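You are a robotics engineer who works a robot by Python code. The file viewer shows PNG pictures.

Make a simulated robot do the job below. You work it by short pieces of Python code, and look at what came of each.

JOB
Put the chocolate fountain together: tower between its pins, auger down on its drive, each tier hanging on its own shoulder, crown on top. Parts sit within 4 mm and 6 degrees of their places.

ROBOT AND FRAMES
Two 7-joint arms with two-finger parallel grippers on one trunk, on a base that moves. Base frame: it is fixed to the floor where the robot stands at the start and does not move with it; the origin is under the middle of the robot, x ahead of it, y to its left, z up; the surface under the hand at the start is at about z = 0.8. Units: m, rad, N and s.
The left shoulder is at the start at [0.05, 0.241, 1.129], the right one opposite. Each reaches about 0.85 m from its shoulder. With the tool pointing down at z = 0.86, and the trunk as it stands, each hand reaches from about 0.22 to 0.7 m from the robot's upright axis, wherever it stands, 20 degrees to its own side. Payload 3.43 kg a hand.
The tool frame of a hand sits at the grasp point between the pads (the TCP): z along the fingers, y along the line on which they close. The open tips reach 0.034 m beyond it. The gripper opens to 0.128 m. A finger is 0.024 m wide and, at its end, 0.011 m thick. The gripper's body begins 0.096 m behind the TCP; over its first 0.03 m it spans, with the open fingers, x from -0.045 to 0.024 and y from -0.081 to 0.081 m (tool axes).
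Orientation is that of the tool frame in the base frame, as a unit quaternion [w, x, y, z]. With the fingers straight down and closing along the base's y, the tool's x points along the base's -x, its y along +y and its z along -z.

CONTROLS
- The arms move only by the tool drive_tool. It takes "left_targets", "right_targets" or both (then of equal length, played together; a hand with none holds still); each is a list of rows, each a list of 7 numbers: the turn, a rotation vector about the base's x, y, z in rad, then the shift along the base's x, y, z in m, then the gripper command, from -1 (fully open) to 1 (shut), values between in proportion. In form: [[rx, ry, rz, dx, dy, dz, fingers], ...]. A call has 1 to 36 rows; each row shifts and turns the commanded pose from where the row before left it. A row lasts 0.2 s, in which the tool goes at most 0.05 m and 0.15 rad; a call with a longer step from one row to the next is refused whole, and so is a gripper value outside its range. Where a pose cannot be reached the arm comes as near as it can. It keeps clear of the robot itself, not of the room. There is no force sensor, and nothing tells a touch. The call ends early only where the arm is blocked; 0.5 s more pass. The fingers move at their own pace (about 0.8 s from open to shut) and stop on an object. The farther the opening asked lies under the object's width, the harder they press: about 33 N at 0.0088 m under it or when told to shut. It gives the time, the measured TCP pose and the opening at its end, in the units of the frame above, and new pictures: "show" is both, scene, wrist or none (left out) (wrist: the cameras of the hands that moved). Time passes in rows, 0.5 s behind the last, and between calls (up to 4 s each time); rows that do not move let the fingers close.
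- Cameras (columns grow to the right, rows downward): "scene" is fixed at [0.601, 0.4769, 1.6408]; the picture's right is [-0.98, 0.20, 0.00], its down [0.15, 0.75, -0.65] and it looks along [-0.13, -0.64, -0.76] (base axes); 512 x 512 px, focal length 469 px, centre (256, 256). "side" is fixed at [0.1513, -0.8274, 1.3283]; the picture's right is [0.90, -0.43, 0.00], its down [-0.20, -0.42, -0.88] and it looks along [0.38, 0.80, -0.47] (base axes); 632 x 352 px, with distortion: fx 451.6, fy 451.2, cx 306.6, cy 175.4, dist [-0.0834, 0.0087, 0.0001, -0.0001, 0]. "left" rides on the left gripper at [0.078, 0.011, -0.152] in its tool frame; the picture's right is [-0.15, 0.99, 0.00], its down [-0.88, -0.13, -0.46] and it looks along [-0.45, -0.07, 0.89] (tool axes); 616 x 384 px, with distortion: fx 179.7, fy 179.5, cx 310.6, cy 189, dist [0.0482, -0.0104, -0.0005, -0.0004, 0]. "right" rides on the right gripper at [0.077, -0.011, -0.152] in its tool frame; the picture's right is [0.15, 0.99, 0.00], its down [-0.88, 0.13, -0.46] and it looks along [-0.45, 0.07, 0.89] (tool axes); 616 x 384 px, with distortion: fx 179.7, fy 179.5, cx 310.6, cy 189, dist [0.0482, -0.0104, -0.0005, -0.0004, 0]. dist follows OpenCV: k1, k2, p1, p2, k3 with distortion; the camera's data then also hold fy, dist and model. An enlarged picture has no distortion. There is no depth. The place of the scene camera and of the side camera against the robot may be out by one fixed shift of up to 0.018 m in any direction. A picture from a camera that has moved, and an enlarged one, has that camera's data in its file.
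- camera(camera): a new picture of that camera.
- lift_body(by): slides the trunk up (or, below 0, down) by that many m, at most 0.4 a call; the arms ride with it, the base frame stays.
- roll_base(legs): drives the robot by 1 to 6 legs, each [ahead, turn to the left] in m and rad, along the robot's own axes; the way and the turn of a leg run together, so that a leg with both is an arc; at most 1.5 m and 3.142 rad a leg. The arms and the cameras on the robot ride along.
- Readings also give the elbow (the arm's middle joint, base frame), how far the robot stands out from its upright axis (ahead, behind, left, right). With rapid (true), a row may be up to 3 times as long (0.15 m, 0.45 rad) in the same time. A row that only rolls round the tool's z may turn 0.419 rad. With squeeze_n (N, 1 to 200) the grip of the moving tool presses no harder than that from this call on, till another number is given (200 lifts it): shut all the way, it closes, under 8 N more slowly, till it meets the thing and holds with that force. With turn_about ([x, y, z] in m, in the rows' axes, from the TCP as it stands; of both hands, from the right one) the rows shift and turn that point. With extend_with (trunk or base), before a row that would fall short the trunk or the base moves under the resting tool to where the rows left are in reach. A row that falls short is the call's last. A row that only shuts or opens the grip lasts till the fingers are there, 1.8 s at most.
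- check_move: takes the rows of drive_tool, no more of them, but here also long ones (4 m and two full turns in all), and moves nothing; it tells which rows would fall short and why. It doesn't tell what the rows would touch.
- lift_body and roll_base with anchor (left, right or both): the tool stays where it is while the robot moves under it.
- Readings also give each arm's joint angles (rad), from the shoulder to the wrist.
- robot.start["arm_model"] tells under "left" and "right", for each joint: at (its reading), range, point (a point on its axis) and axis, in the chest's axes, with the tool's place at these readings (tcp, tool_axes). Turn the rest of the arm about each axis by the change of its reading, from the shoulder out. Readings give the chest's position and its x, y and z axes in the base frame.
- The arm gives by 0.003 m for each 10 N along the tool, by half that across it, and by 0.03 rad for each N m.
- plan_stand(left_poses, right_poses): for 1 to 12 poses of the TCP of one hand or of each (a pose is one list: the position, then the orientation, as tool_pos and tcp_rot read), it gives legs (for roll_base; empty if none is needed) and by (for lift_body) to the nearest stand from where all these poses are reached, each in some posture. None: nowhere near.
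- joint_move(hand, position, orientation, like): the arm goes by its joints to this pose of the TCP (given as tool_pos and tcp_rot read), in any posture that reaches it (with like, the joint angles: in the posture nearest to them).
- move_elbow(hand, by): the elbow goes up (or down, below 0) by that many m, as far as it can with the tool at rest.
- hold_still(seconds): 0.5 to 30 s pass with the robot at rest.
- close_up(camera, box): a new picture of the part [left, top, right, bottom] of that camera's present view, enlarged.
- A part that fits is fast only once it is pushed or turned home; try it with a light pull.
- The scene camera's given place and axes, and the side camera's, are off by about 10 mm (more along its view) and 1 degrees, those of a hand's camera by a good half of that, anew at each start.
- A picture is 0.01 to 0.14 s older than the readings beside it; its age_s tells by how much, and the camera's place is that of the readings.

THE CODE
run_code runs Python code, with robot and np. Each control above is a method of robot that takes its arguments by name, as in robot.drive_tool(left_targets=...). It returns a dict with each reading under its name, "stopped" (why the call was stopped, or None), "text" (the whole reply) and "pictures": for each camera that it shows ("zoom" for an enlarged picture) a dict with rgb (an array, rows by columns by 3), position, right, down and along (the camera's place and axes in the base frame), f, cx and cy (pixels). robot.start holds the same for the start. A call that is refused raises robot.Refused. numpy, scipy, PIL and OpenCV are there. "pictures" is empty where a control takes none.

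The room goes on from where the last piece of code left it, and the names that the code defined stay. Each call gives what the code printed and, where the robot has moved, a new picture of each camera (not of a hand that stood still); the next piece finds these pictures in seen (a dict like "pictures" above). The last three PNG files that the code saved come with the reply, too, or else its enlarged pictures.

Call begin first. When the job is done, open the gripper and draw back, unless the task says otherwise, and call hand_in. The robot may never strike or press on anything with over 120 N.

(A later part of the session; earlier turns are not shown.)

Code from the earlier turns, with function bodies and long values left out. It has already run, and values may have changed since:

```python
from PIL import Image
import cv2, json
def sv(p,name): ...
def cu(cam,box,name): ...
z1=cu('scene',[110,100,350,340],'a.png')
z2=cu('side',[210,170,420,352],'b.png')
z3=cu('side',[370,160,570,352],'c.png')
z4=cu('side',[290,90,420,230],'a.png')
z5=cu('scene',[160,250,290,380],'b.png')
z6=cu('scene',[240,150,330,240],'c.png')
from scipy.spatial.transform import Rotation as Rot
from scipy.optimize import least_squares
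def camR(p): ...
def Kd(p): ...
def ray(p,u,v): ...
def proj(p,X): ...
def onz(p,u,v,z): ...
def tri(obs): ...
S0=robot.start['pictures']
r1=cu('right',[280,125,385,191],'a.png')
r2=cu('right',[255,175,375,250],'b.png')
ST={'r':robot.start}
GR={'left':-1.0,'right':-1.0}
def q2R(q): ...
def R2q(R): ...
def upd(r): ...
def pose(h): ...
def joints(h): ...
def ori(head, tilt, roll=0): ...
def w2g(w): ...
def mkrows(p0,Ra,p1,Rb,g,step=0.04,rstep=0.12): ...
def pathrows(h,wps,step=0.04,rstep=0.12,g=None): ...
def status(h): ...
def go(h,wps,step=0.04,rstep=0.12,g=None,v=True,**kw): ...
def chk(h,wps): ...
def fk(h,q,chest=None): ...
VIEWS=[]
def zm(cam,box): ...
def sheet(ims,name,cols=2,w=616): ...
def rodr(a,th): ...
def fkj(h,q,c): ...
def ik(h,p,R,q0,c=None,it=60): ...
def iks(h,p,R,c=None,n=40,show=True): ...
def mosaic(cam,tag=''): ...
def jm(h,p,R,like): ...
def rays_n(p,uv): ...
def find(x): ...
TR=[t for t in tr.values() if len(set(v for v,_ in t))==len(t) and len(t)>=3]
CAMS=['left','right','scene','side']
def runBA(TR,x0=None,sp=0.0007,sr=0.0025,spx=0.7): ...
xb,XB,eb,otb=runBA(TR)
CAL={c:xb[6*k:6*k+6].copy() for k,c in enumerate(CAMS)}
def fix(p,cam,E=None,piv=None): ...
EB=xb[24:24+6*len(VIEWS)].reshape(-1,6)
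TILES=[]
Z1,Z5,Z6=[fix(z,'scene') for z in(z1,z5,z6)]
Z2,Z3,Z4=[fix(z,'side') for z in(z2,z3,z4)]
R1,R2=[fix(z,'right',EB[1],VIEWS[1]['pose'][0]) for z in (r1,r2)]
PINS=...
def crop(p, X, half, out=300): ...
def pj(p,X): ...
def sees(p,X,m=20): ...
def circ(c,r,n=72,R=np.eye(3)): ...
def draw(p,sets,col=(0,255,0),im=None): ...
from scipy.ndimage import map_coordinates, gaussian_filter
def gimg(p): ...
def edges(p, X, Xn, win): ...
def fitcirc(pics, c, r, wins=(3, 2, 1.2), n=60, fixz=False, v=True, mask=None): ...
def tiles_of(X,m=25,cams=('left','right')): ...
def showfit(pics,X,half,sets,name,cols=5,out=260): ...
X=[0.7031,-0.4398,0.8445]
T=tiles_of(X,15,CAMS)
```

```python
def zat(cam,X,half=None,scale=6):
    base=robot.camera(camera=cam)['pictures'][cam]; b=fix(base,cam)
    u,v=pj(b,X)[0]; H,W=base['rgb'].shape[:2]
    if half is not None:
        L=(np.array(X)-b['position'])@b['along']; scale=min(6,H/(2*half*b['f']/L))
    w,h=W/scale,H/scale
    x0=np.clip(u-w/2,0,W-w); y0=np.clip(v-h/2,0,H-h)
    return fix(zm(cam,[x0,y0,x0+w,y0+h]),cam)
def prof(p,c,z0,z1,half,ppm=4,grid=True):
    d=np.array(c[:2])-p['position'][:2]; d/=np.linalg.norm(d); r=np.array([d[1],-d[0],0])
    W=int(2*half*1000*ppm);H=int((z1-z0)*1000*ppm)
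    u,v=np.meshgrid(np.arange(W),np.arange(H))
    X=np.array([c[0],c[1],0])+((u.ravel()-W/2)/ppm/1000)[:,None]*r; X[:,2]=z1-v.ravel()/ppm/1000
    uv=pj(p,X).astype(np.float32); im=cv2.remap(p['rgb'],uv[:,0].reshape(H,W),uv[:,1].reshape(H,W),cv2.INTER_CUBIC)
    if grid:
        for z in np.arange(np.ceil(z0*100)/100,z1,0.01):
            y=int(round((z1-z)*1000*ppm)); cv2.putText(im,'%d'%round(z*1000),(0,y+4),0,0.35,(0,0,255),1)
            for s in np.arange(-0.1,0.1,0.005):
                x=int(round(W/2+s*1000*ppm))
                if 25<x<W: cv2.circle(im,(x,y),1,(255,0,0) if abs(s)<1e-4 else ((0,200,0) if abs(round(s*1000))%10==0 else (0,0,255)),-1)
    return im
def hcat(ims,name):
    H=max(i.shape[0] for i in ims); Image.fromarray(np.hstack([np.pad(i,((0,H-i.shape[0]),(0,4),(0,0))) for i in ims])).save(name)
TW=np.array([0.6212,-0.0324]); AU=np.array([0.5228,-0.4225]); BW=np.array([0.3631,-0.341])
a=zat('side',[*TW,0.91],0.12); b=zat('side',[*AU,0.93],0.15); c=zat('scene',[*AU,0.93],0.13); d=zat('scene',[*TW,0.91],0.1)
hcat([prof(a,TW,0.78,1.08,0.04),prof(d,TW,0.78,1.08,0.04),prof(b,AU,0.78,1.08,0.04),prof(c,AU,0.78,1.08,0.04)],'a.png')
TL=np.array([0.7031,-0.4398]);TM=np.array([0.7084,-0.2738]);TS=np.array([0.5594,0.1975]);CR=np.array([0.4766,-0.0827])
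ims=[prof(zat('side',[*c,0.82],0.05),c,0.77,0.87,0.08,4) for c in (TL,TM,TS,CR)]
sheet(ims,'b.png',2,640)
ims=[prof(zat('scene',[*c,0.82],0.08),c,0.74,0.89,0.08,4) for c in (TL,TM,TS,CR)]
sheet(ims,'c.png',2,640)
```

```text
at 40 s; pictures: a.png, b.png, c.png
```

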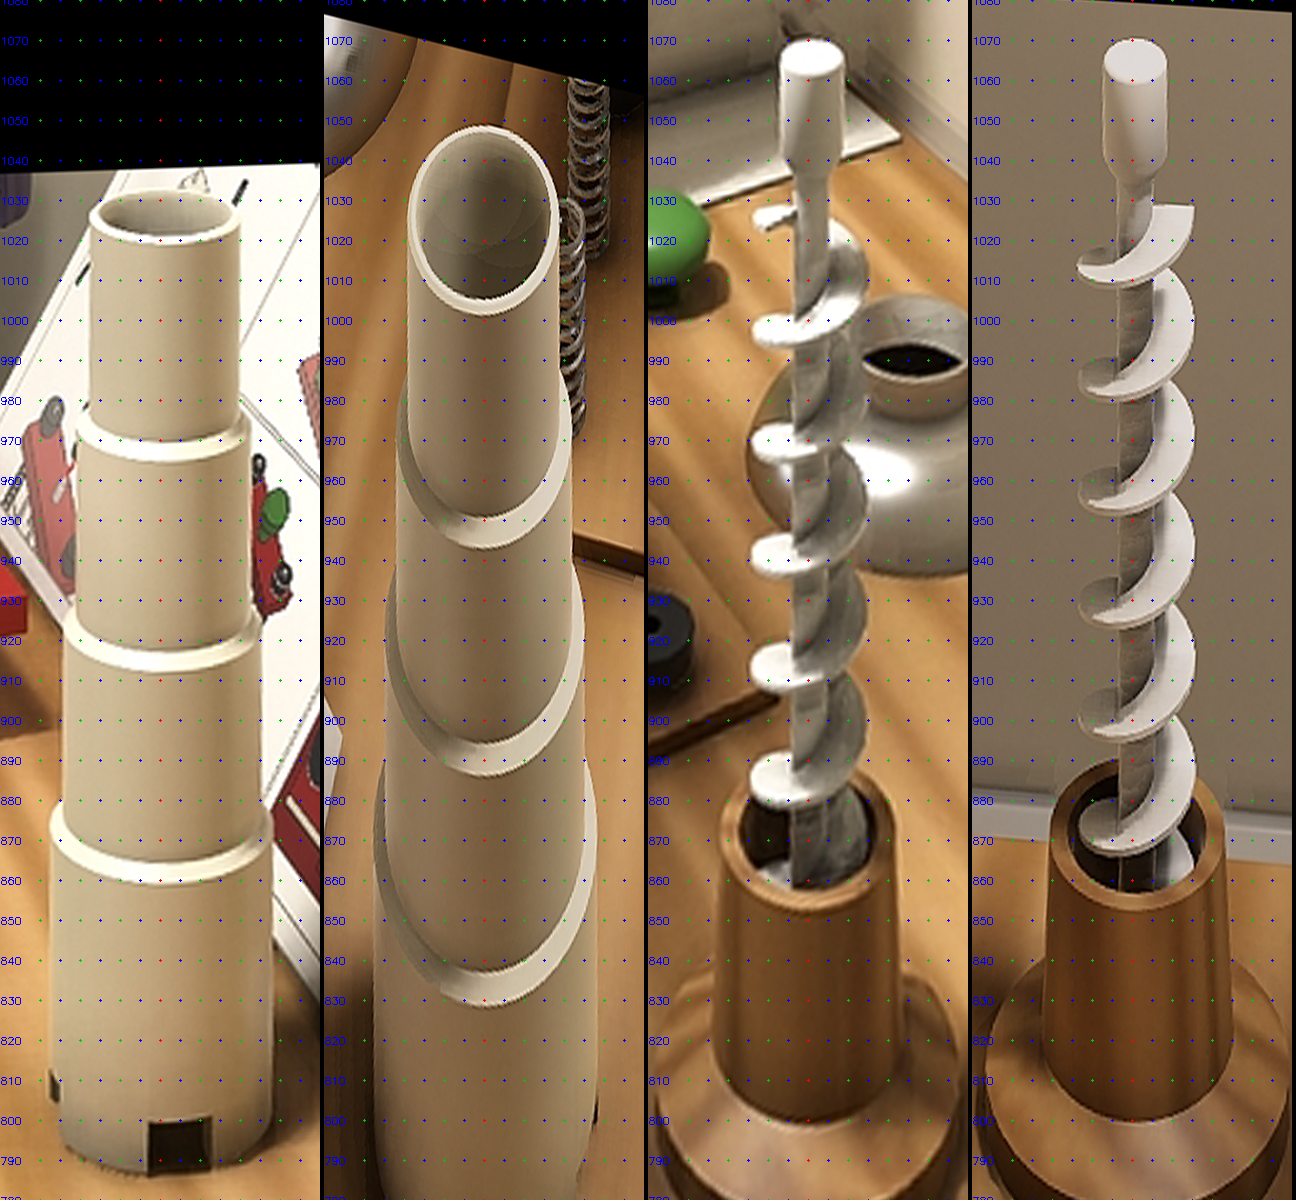

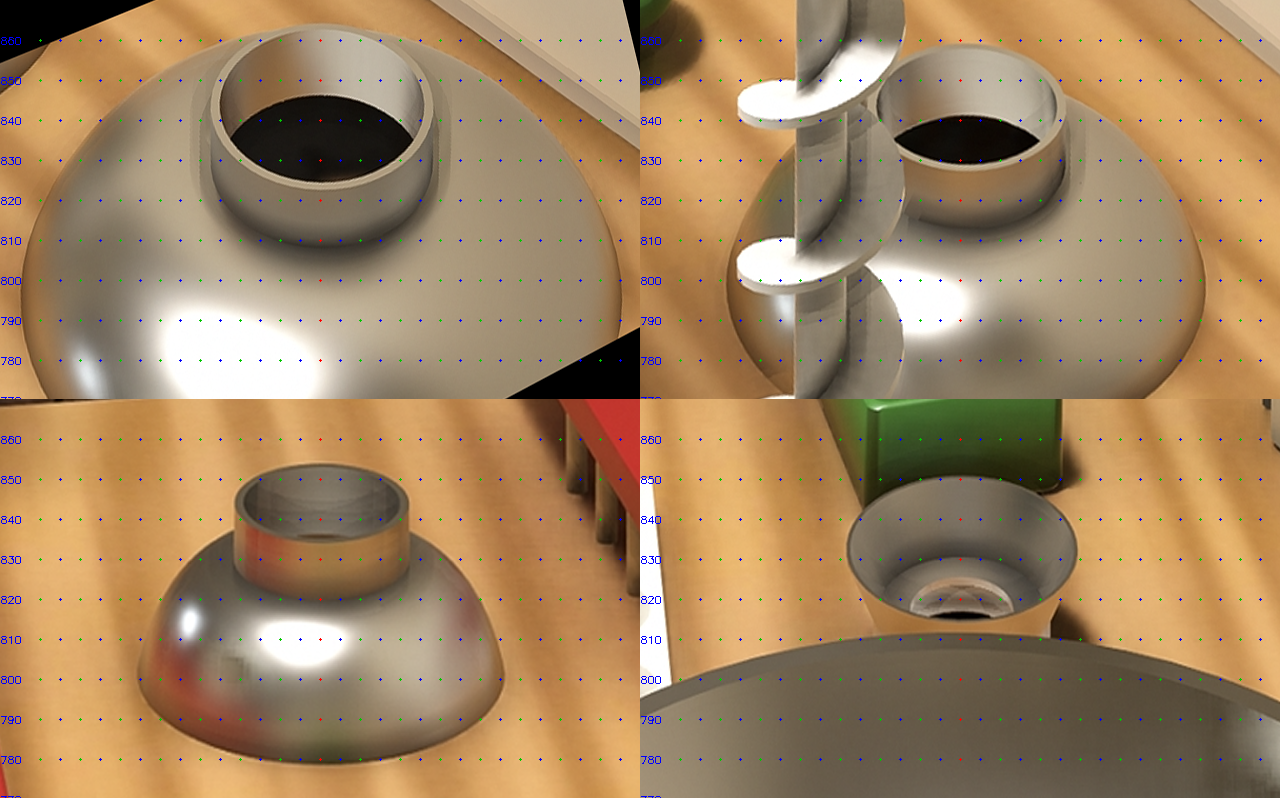

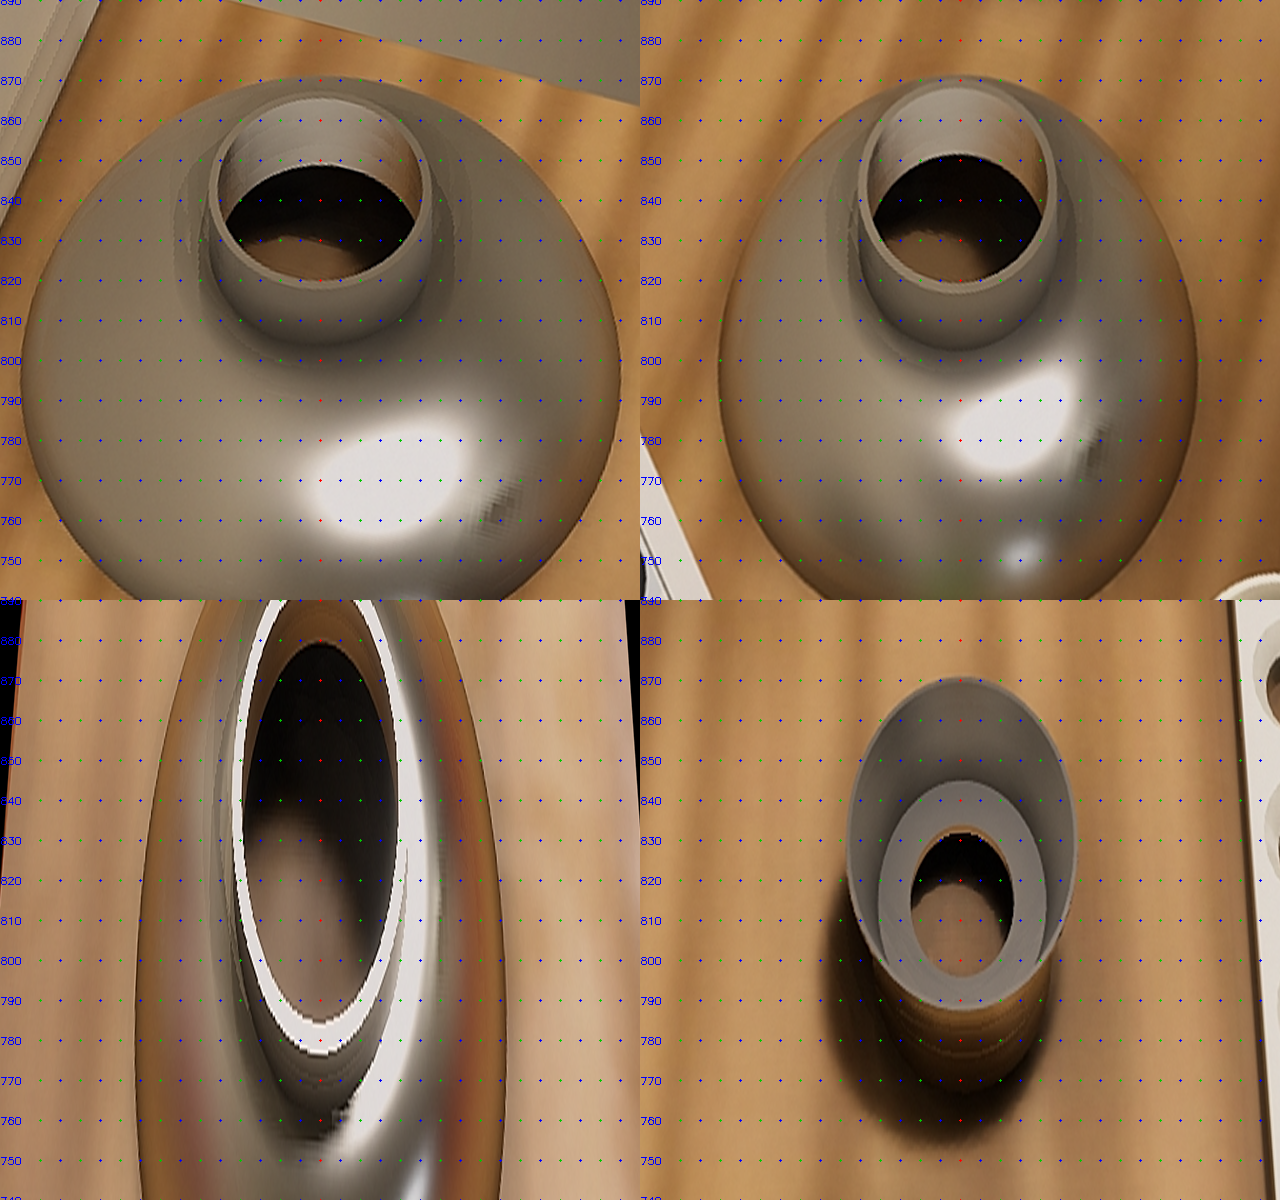

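```python
def toolpts(h,P):
    p,R=pose(h); return p+np.atleast_2d(P)@R.T
def fingerlines(h):
    w=ST['r'][h+'_opening']/2; L=[]
    for s in(-1,1):
        L+=[[x,s*w,0.034] for x in np.linspace(-0.012,0.012,7)]
        L+=[[x,s*w,z] for x in(-0.012,0.012) for z in np.arange(-0.05,0.034,0.005)]
    return toolpts(h,L)
ims=[]
for h in('left','right'):
    for s in(-1,1):
        z=zat(h,toolpts(h,[0,s*0.064,0.01])[0],scale=5); ims.append(draw(z,[fingerlines(h)]))
sheet(ims,'a.png')
T=[t for t in TILES if t['cam'] in('left','right','scene')]
xr=fitcirc(T,[*BW,0.94],0.115,wins=(8,5,3,1.5))
a=zat('side',[*BW,0.91],0.09);b=zat('scene',[*BW,0.91],0.14)
sheet([draw(a,[circ(xr[:3],xr[3])]),draw(b,[circ(xr[:3],xr[3])])],'b.png')
a=zat('side',[*BW,0.91]);b=zat('scene',[*BW,0.91])
sheet([prof(a,BW,0.87,0.96,0.045,7),prof(b,BW,0.87,0.96,0.045,7)],'c.png',2,630)
```

```text
c [ 0.3608 -0.3488  0.9263] r 0.1119 med mm 0.54 n 275
at 40 s; pictures: a.png, b.png, c.png
```

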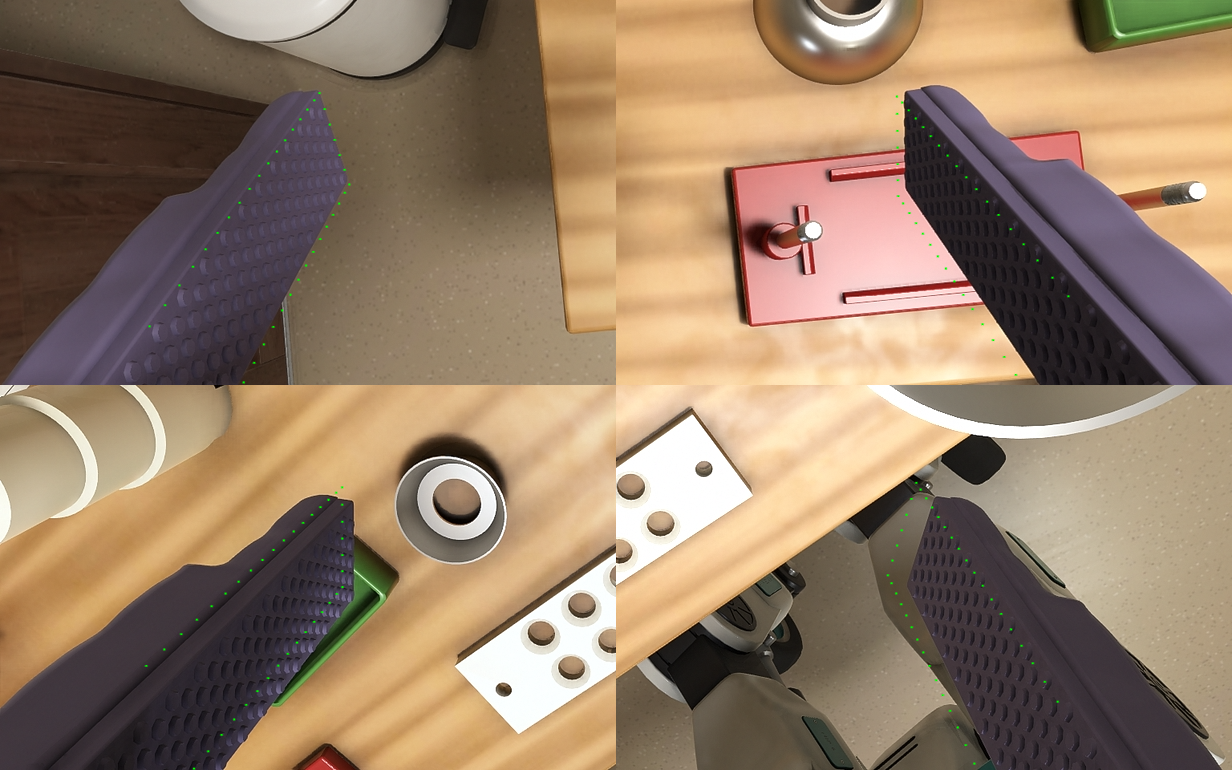

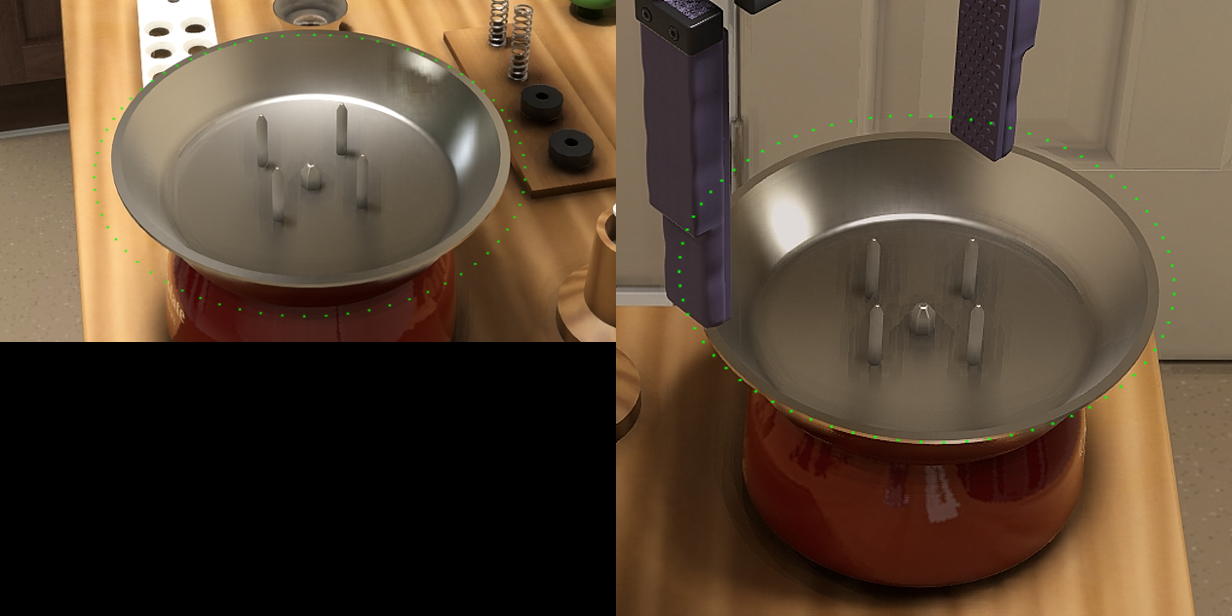

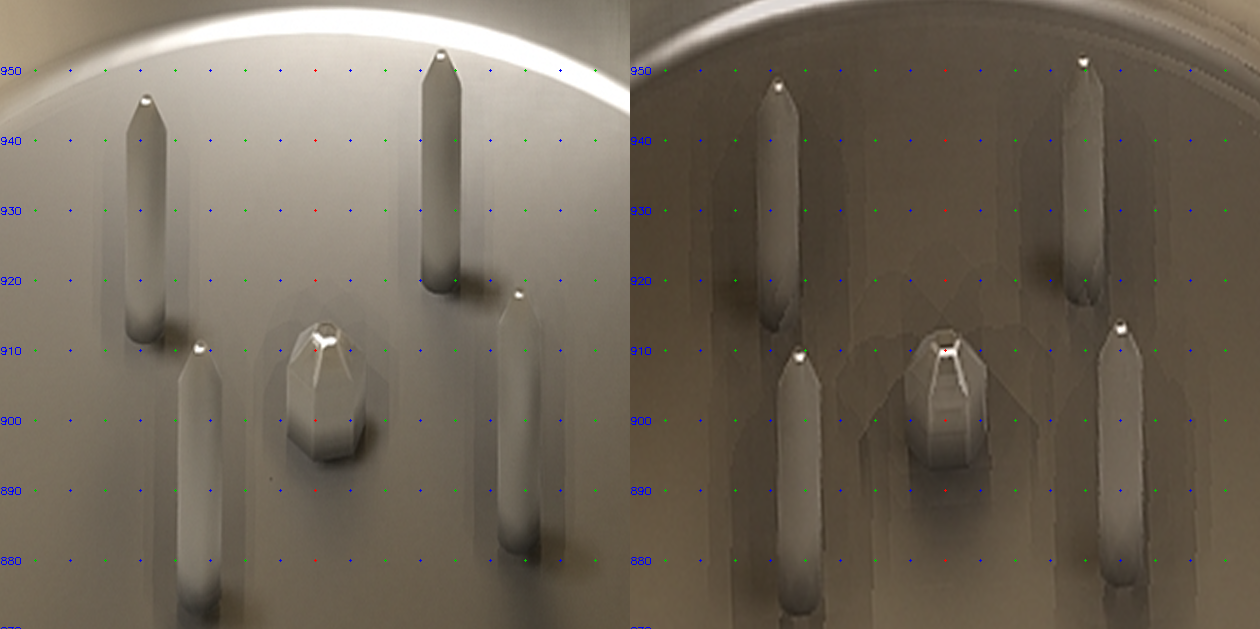

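```python
for h in('left','right'):
    for V in VIEWS:
        if V['cam']==h:
            p,R=V['pose']; print(h,(V['p']-p)@R*1000,np.degrees(Rot.from_matrix(R.T@V['R']).as_rotvec()))
r=robot.camera(camera='right'); print(r.keys()); print(r['text'])
p,R=pose('right'); c=r['pictures']['right']; print((c['position']-p)@R*1000,np.degrees(Rot.from_matrix(R.T@camR(c)).as_rotvec()))
r=upd(robot.hold_still(seconds=0.5)); print(pose('right')[0]-p); status('right')
r=robot.camera(camera='right');p,R=pose('right'); c=r['pictures']['right']; print((c['position']-p)@R*1000,np.degrees(Rot.from_matrix(R.T@camR(c)).as_rotvec()))
```

```text
left [  76.8   13.1 -151.9] [-20.0437 -23.2038  96.3137]
left [  76.7966   13.4607 -153.3662] [-20.0083 -23.2697  96.443 ]
left [  77.7867   12.6866 -152.6172] [-19.8965 -23.3696  96.3507]
left [  78.6891   11.137  -153.1494] [-20.0153 -23.2979  96.309 ]
left [  77.9005   10.2911 -151.4306] [-20.1895 -23.3826  96.4147]
left [  77.6042   11.5466 -153.0291] [-19.9938 -23.1513  96.4562]
left [  77.8981   11.4399 -152.8115] [-20.0865 -23.2134  96.3453]
left [  79.2064    9.9879 -150.6842] [-19.956  -23.4994  96.1304]
left [  77.6766   11.6694 -153.6408] [-20.0267 -23.3008  96.3378]
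right [  79.6   -9.7 -152. ] [-22.2486 -19.3851  79.8978]
right [  76.7195  -14.4758 -152.1514] [-22.3438 -19.2528  80.0802]
right [  76.4958  -13.3321 -152.8311] [-22.3217 -19.353   79.8659]
right [  77.3091  -12.7529 -153.4548] [-22.2061 -19.4011  79.8814]
right [  77.3948  -11.0292 -153.795 ] [-22.2733 -19.2865  79.9786]
right [  74.3695  -12.0371 -153.0981] [-22.3677 -19.2664  79.7259]
right [  77.0935  -12.6376 -153.2604] [-22.1817 -19.1386  79.8725]
right [  77.3114  -11.8588 -152.673 ] [-22.2645 -19.2888  80.0257]
right [  74.6531   -8.3661 -152.838 ] [-22.3067 -19.2066  79.7992]
dict_keys(['stopped', 'text', 'taken', 'pictures'])
taken
[  74.6531   -8.3661 -152.838 ] [-22.3067 -19.2066  79.7992]
[0.     0.     0.0002]
right p [ 0.4401 -0.1994  1.1205] z [-0.0035  0.002  -1.    ] x [ 0.5038 -0.8638 -0.0035] open 0.1279 q [ 2.525  0.586 -2.192  1.611 -0.82   1.574  1.815] elb [ 0.2127 -0.3978  1.3417] chest 1.1296 t 40.9
[  74.3307   -8.3578 -152.8757] [-22.2174 -19.1445  79.7237]
at 41 s; pictures: scene, side
```

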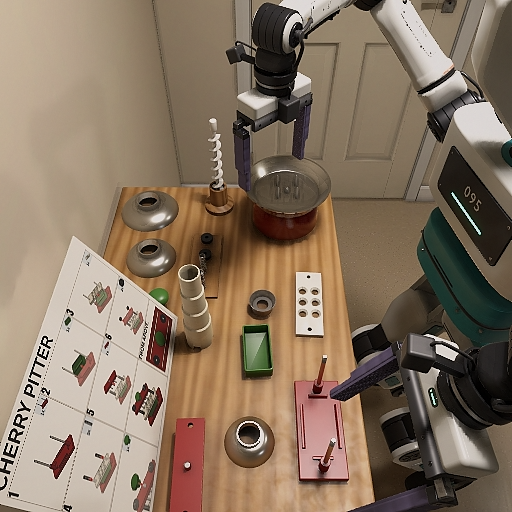

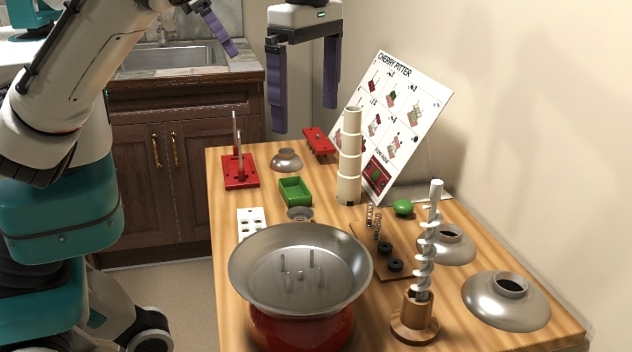

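```python
MT={'left':np.array([77.7,11.4,-152.4])/1000,'right':np.array([77.0,-11.4,-152.4])/1000}
MR={h:Rot.from_matrix([V['pose'][1].T@V['R'] for V in VIEWS if V['cam']==h]).mean().as_matrix() for h in MT}
def rawpose(h):
    r=ST['r']; return np.array(r[h+'_tool_pos'],float),q2R(r[h+'_tcp_rot'])
def blend(a,b,k,kr=None):
    kr=k if kr is None else kr
    return a[0]+k*(b[0]-a[0]),Rot.from_rotvec(kr*Rot.from_matrix(b[1]@a[1].T).as_rotvec()).as_matrix()@a[1]
def meas(h):
    c=robot.camera(camera=h)['pictures'][h]; R=camR(c)@MR[h].T; p=np.array(c['position'])-R@MT[h]
    return blend(rawpose(h),(p,R),0.5)
EST={h:meas(h) for h in MT}
def pose(h): return EST[h][0].copy(),EST[h][1].copy()
def go(h,wps,step=0.04,rstep=0.12,g=None,v=True,hold=0,**kw):
    if g is not None: GR[h]=g
    pa,Ra=pose(h)
    rows,p,R=pathrows(h,wps,step,rstep); rows+=[[0.]*6+[GR[h]]]*hold
    stopped=False
    for i in range(0,len(rows),36):
        r=upd(robot.drive_tool(**{h+'_targets':rows[i:i+36]},**kw))
        if r.get('stopped'): print(r['text']); stopped=True; break
    m=meas(h); d=m[0]-p; dist=np.linalg.norm(p-pa)+0.2*np.linalg.norm(Rot.from_matrix(R@Ra.T).as_rotvec())
    k=1.0 if (stopped or np.linalg.norm(d)>0.004) else min(0.6,0.25+3*dist)
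    EST[h]=blend((p,R),m,k,max(k,0.5))
    if v:
        status(h); print('   meas-target mm',np.round(d*1000,1),'deg',np.round(np.degrees(Rot.from_matrix(m[1]@R.T).as_rotvec()),2))
    return r
def jm(h,p,R,like):
    r=upd(robot.joint_move(hand=h,position=[float(x) for x in p],orientation=R2q(R),like=[float(x) for x in like])); EST[h]=meas(h); status(h); return r
def grip(h,g,n=None):
    GR[h]=g; kw={} if n is None else {'squeeze_n':n}
    r=upd(robot.drive_tool(**{h+'_targets':[[0.]*6+[g]]*2},**kw)); print(h,'opening',r[h+'_opening'],'t',r['time_s']); return r
def wfix(p,h):
    # hand-camera picture placed by the filtered tool pose
    q=dict(p); tp,tR=pose(h); R=tR@MR[h]; q['position']=tp+tR@MT[h]; q['right'],q['down'],q['along']=R.T
    return fix(q,h)
def anyfix(p,cam): return wfix(p,cam) if cam in MT else fix(p,cam)
BASEP={c:S0[c] for c in CAMS}
def zat(cam,X,half=None,scale=6):
    b=anyfix(BASEP[cam],cam)
    u,v=pj(b,X)[0]; H,W=b['rgb'].shape[:2]
    if half is not None:
        L=(np.array(X)-b['position'])@b['along']; scale=max(1.01,min(6,H/(2*half*b['f']/L)))
    w,h=W/scale,H/scale
    x0=np.clip(u-w/2,0,W-w); y0=np.clip(v-h/2,0,H-h)
    return anyfix(zm(cam,[x0,y0,x0+w,y0+h]),cam)
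RG=ori(25,45,180); G=np.array([*TW,1.006]); pG=G-RG@[0,0,0.012]
wps=[([0.46,-0.17,1.13],ori(0,10,190)),(pG-RG@[0,0,0.08],RG)]
r=chk('right',wps+[(pG,RG)])
if 'every row is in reach' in r['text']:
    go('right',wps,g=w2g(0.08))
    z=zat('right',[*TW,0.99],scale=3)
    tower=lambda b,R=np.eye(3),n=36:[circ(np.array(b)+R@[0,0,z],r,n,R) for z,r in[(0,.0278),(.073,.0278),(.123,.0248),(.173,.0218),(.226,.0188)]]
    Image.fromarray(draw(z,tower([*TW,0.8])+[fingerlines('right')])).save('a.png')
```

```text
every row is in reach
right p [ 0.5619 -0.0585  1.0701] z [ 0.6405  0.2955 -0.7088] x [0.6422 0.2999 0.7054] open 0.0797 q [ 2.26   0.539 -2.059  1.871 -1.703  0.805  1.03 ] elb [ 0.2668 -0.3859  1.297 ] chest 1.1289 t 44.6
   meas-target mm [-0.6  2.2 -1.7] deg [-0.29  0.11 -0.17]
at 45 s; pictures: scene, right, side, a.png
```

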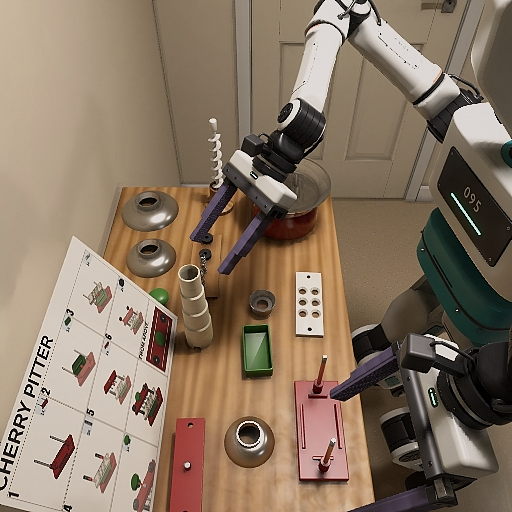

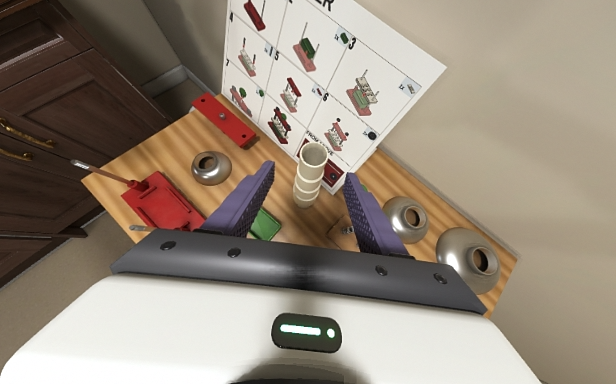

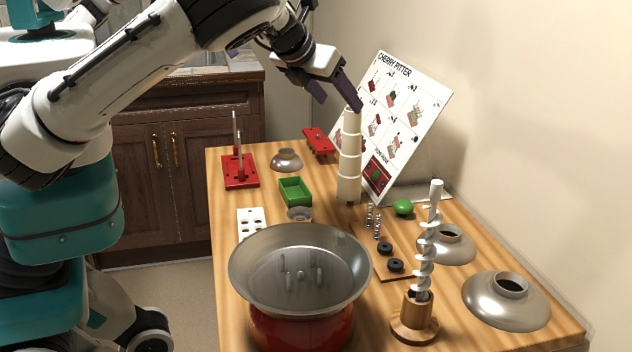

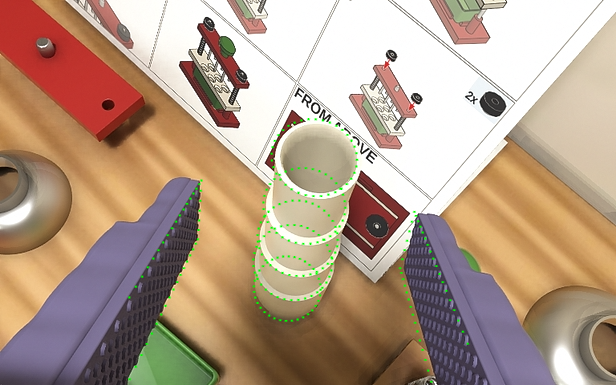

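```python
go('right',[(pG,RG)],step=0.025)
z=zat('right',[*TW,1.0],scale=3.5); s=zat('scene',[*TW,1.0],0.08)
sheet([draw(z,tower([*TW,0.8])+[fingerlines('right')]),draw(s,tower([*TW,0.8])+[fingerlines('right')])],'a.png')
x=fitcirc([z],[*TW,1.026],0.0188,wins=(1.5,1),fixz=True); p,R=pose('right'); print('top in tool',(x[:3]-p)@R*1000)
x=fitcirc([z],[*TW,1.026],0.0168,wins=(1.0,0.7),fixz=True); print('top in tool',(x[:3]-p)@R*1000)
```

```text
right p [ 0.6136 -0.0362  1.0142] z [ 0.6401  0.2954 -0.7092] x [0.6433 0.2986 0.705 ] open 0.0797 q [ 2.093  0.408 -2.094  1.674 -1.796  0.709  1.038] elb [ 0.3055 -0.3509  1.2667] chest 1.1292 t 45.7
   meas-target mm [ 0.1 -0.5 -0.5] deg [-0.26  0.26 -0.32]
c [ 0.6209 -0.0335  1.026 ] r 0.0181 med mm 0.21 n 52
top in tool [13.8189  0.603  -2.8475]
c [ 0.6215 -0.0328  1.026 ] r 0.0172 med mm 0.17 n 45
top in tool [14.4459  0.265  -2.2247]
at 46 s; pictures: scene, right, side, a.png
```

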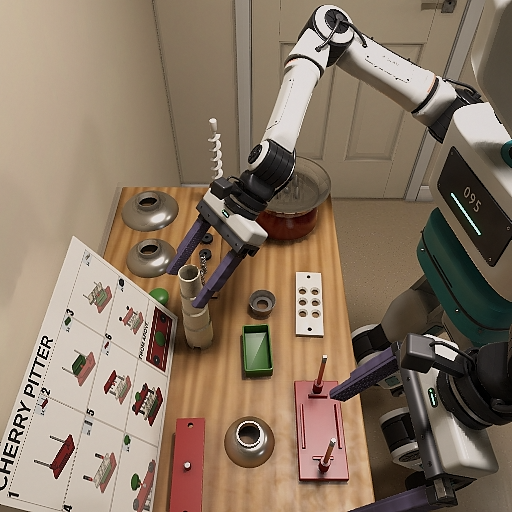

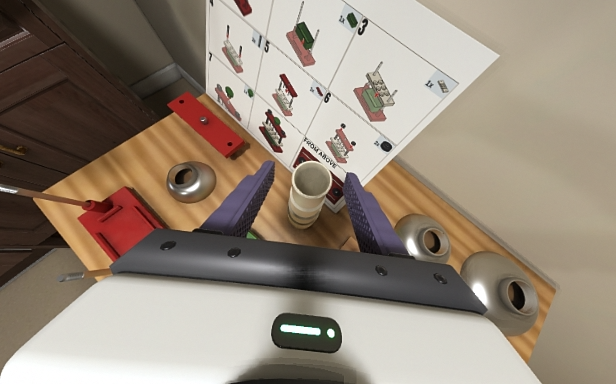

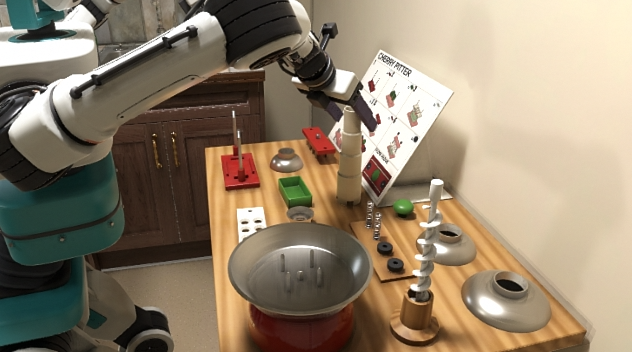

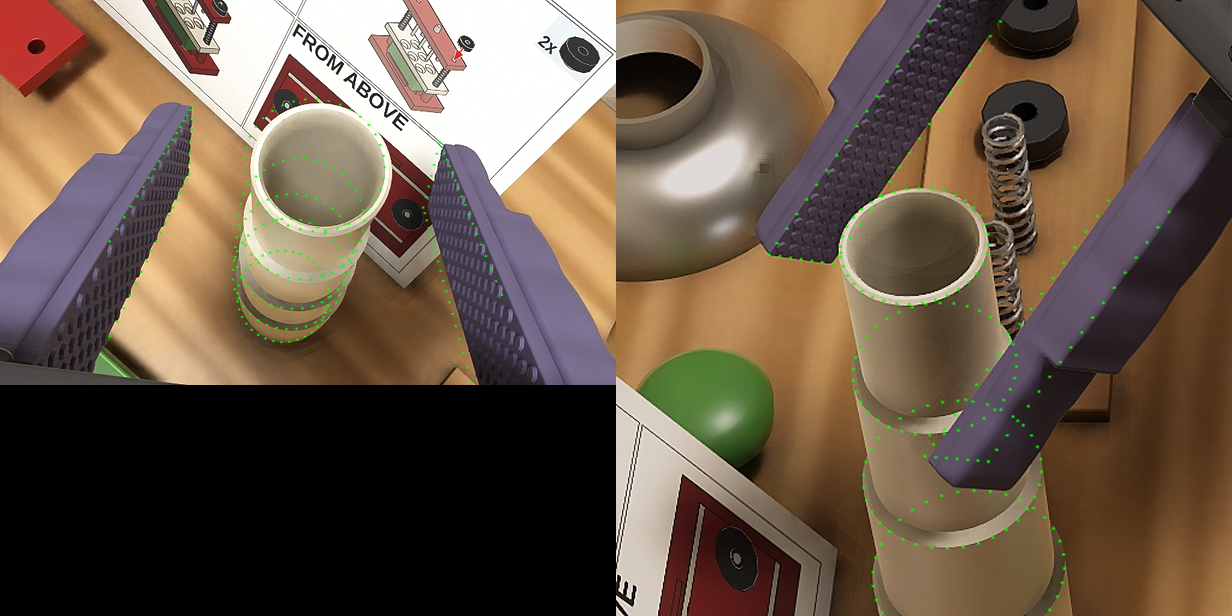

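```python
grip('right',w2g(0.046)); grip('right',1.0,n=35)
p,R=pose('right'); HB=(np.array([*TW,0.8])-p)@R; HR=R.T.copy()   # tower foot and axes in the tool frame
def held(h='right'):
    p,R=pose(h); return p+R@HB,R@HR
z=zat('right',[*TW,1.0],scale=3.5); i0=draw(z,tower(*held()))
go('right',[(p+[0,0,0.03],None)],step=0.015)
z=zat('right',[*TW,1.03],scale=3.5); s=zat('scene',[*TW,0.93],0.1); d=zat('side',[*TW,0.93],0.13)
sheet([i0,draw(z,tower(*held())),draw(s,tower(*held())),draw(d,tower(*held()))],'a.png')
```

```text
right opening 0.0456 t 46.9
right opening 0.0374 t 48.1
right p [ 0.6138 -0.0363  1.0442] z [ 0.6414  0.2971 -0.7073] x [0.6426 0.2957 0.7069] open 0.0374 q [ 2.142  0.417 -2.072  1.653 -1.698  0.733  0.962] elb [ 0.2996 -0.3507  1.2778] chest 1.1287 t 49.1
   meas-target mm [ 0.8 -0.  -0. ] deg [ 0.37 -0.16 -0.11]
at 49 s; pictures: scene, right, side, a.png
```

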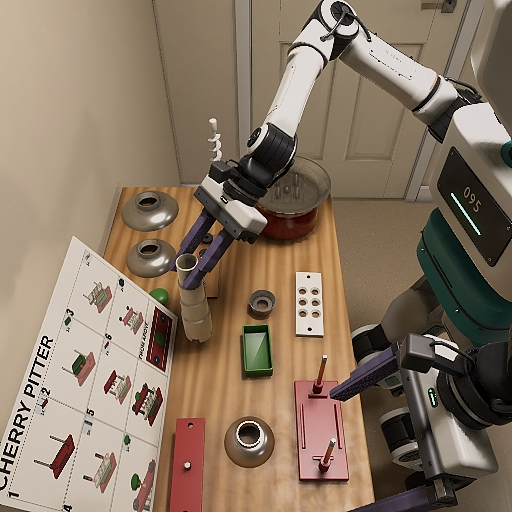

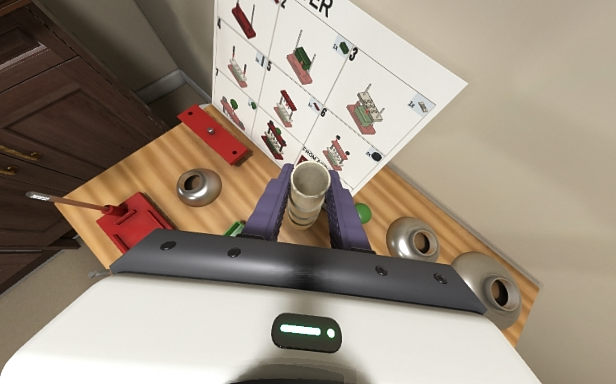

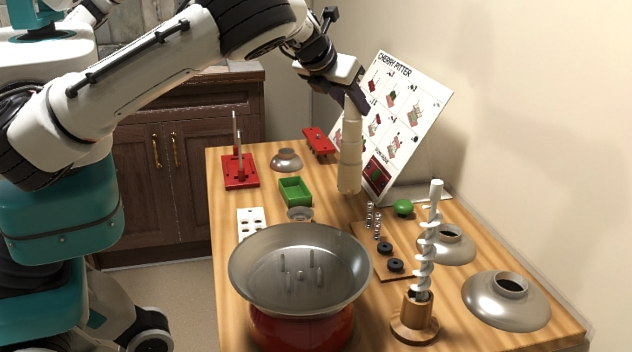

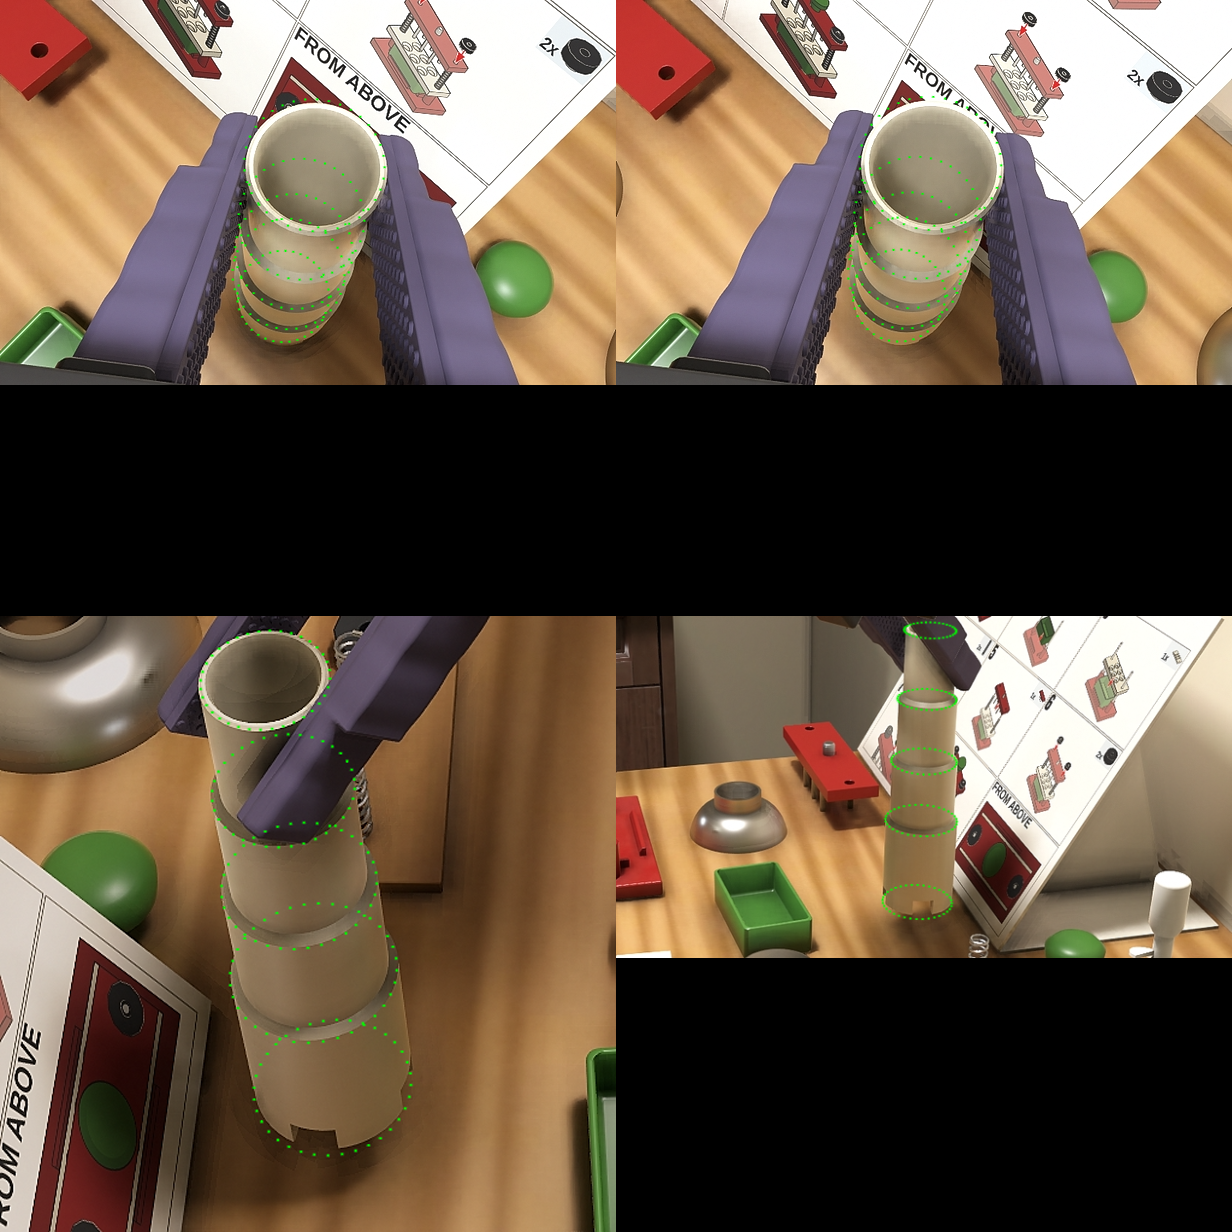

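```python
def tool_for(b,head,h='right'):
    # tool pose that puts the held part's reference point at b, upright, fingers heading 'head'
    p,R=pose(h); up=R@HR[:,2]; ax=np.cross(up,[0,0,1.]); R=Rot.from_rotvec(ax).as_matrix()@R
    cur=np.degrees(np.arctan2(R[1,2],R[0,2])); R=Rot.from_euler('z',head-cur,degrees=True).as_matrix()@R
    return np.array(b)-R@HB,R
wps=[tool_for([0.615,-0.035,0.98],25),tool_for([*BW,0.98],35.5),tool_for([*BW,0.945],35.5)]
r=chk('right',wps+[tool_for([*BW,0.897],35.5)])
if 'every row is in reach' in r['text']:
    go('right',wps,step=0.025)
    PINP=np.array([[BW[0]+0.0318*np.cos(a),BW[1]+0.0318*np.sin(a),0.931] for a in np.radians(33.7+90*np.arange(4))])
    z=zat('right',[*BW,0.96],scale=5); s=zat('scene',[*BW,0.95],0.07); d=zat('side',[*BW,0.94],0.06)
    sheet([draw(q,tower(*held())+[PINP]) for q in(z,d,s)],'a.png')
```

```text
every row is in reach
right p [ 0.3561 -0.346   1.159 ] z [ 0.5739  0.4114 -0.7081] x [0.5726 0.4166 0.7061] open 0.0374 q [ 2.567  1.702 -1.698  2.133 -1.124  1.557 -0.005] elb [ 0.0399 -0.5513  1.1093] chest 1.1296 t 54.6
   meas-target mm [-0.3  0.4 -0.4] deg [-0.1  -0.25  0.46]
at 55 s; pictures: scene, right, side, a.png
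```

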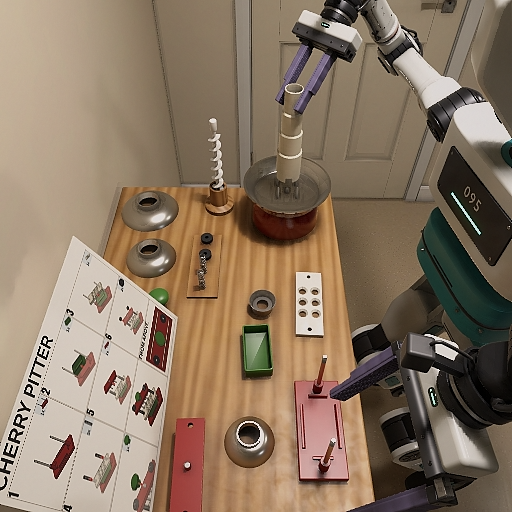

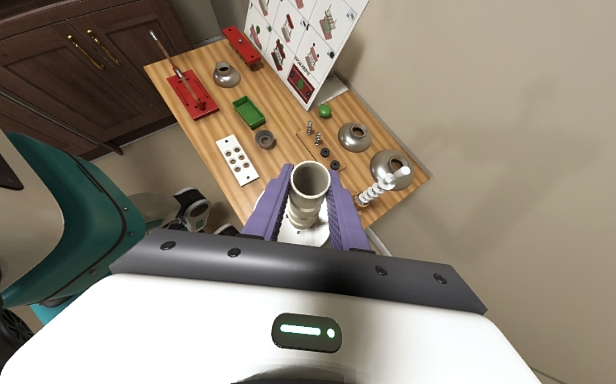

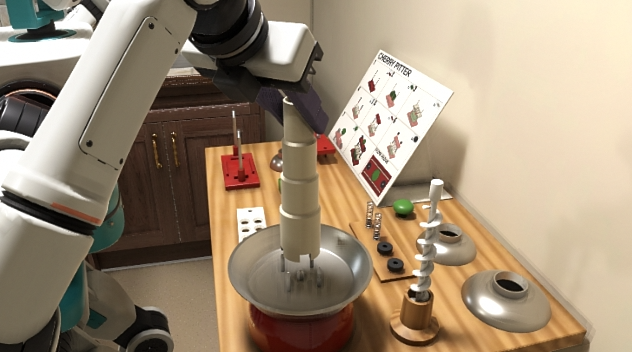

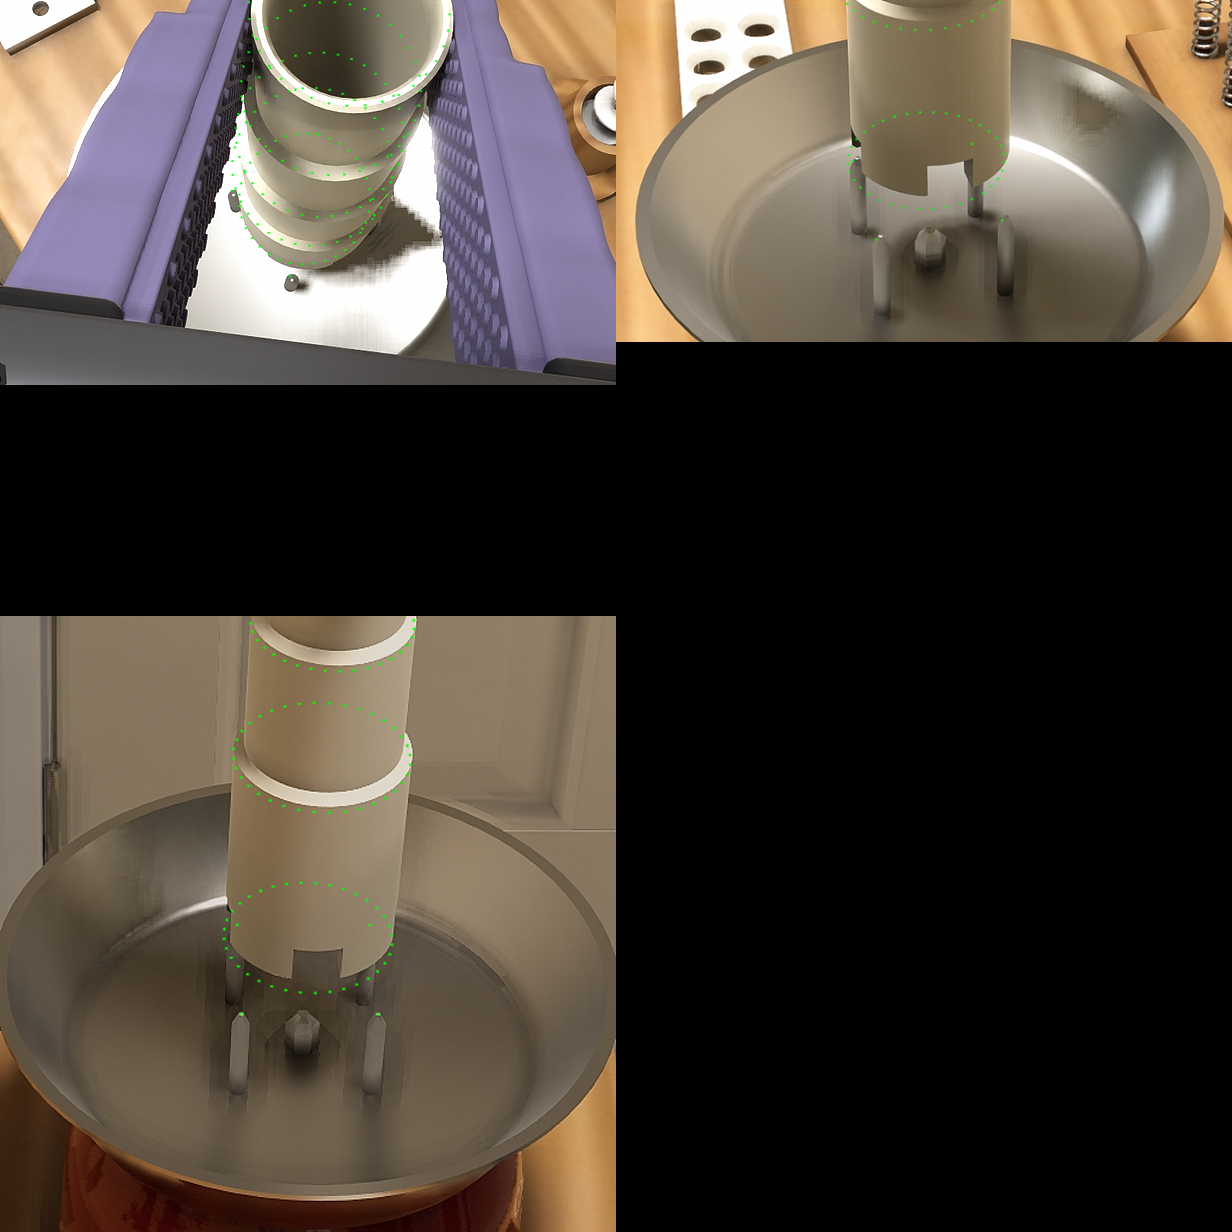

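```python
go('right',[tool_for([*BW,0.934],35.5)],step=0.012)
z=zat('right',[*BW,0.94],scale=6); s=zat('scene',[*BW,1.0],0.13); d=zat('side',[*BW,1.0],0.15)
hcat([prof(d,BW,0.87,1.17,0.045,4),prof(s,BW,0.87,1.17,0.045,4),draw(crop(z,[*BW,0.931],0.05,600),tower(*held())[:1]+[PINP])],'a.png')
def sil(p,c,zs,r,win=0.004):
    # lateral offset and half width of an upright cylinder's outline
    d=np.array(c[:2])-p['position'][:2]; d/=np.linalg.norm(d); rr=np.array([d[1],-d[0],0]); out=[]
    G=gimg(p); s=np.arange(-win,win,0.0001); e=[]
    for sg in(-1,1):
        X=np.array([c[0],c[1],0])+(sg*r+s)[None,:,None]*rr+np.array(zs)[:,None,None]*np.array([0,0,1.])
        uv=pj(p,X.reshape(-1,3)); I=np.stack([map_coordinates(G[k],[uv[:,1],uv[:,0]],order=1).reshape(len(zs),-1) for k in range(3)])
        g=np.linalg.norm(I[...,6:]-I[...,:-6],axis=0).mean(0); e.append(sg*r+s[3:-3][g.argmax()])
    return round(500*(e[0]+e[1]),2),round(500*(e[1]-e[0]),2),rr[:2]
b=held()[0][2]
for q in(d,s):
    for z0,z1,r in[(0.025,0.06,.0278),(0.085,0.115,.0248),(0.135,0.16,.0218)]: print(q['cam'],z0,sil(q,BW,b+np.linspace(z0,z1,12),r))
```

```text
right p [ 0.3561 -0.3459  1.1485] z [ 0.5737  0.4092 -0.7096] x [0.5781 0.4114 0.7046] open 0.0374 q [ 2.548  1.723 -1.705  2.155 -1.14   1.543 -0.002] elb [ 0.0392 -0.55    1.1073] chest 1.1296 t 55.1
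   meas-target mm [-0.7  1.1  0.9] deg [ 0.11  0.16 -0.19]
side 0.025 (np.float64(0.15), np.float64(28.25), array([ 0.9194, -0.3934]))
side 0.085 (np.float64(0.1), np.float64(24.6), array([ 0.9194, -0.3934]))
side 0.135 (np.float64(0.95), np.float64(21.85), array([ 0.9194, -0.3934]))
scene 0.025 (np.float64(1.5), np.float64(28.0), array([-0.9582,  0.2861]))
scene 0.085 (np.float64(1.2), np.float64(25.0), array([-0.9582,  0.2861]))
scene 0.135 (np.float64(0.9), np.float64(22.1), array([-0.9582,  0.2861]))
at 55 s; pictures: scene, right, side, a.png
```

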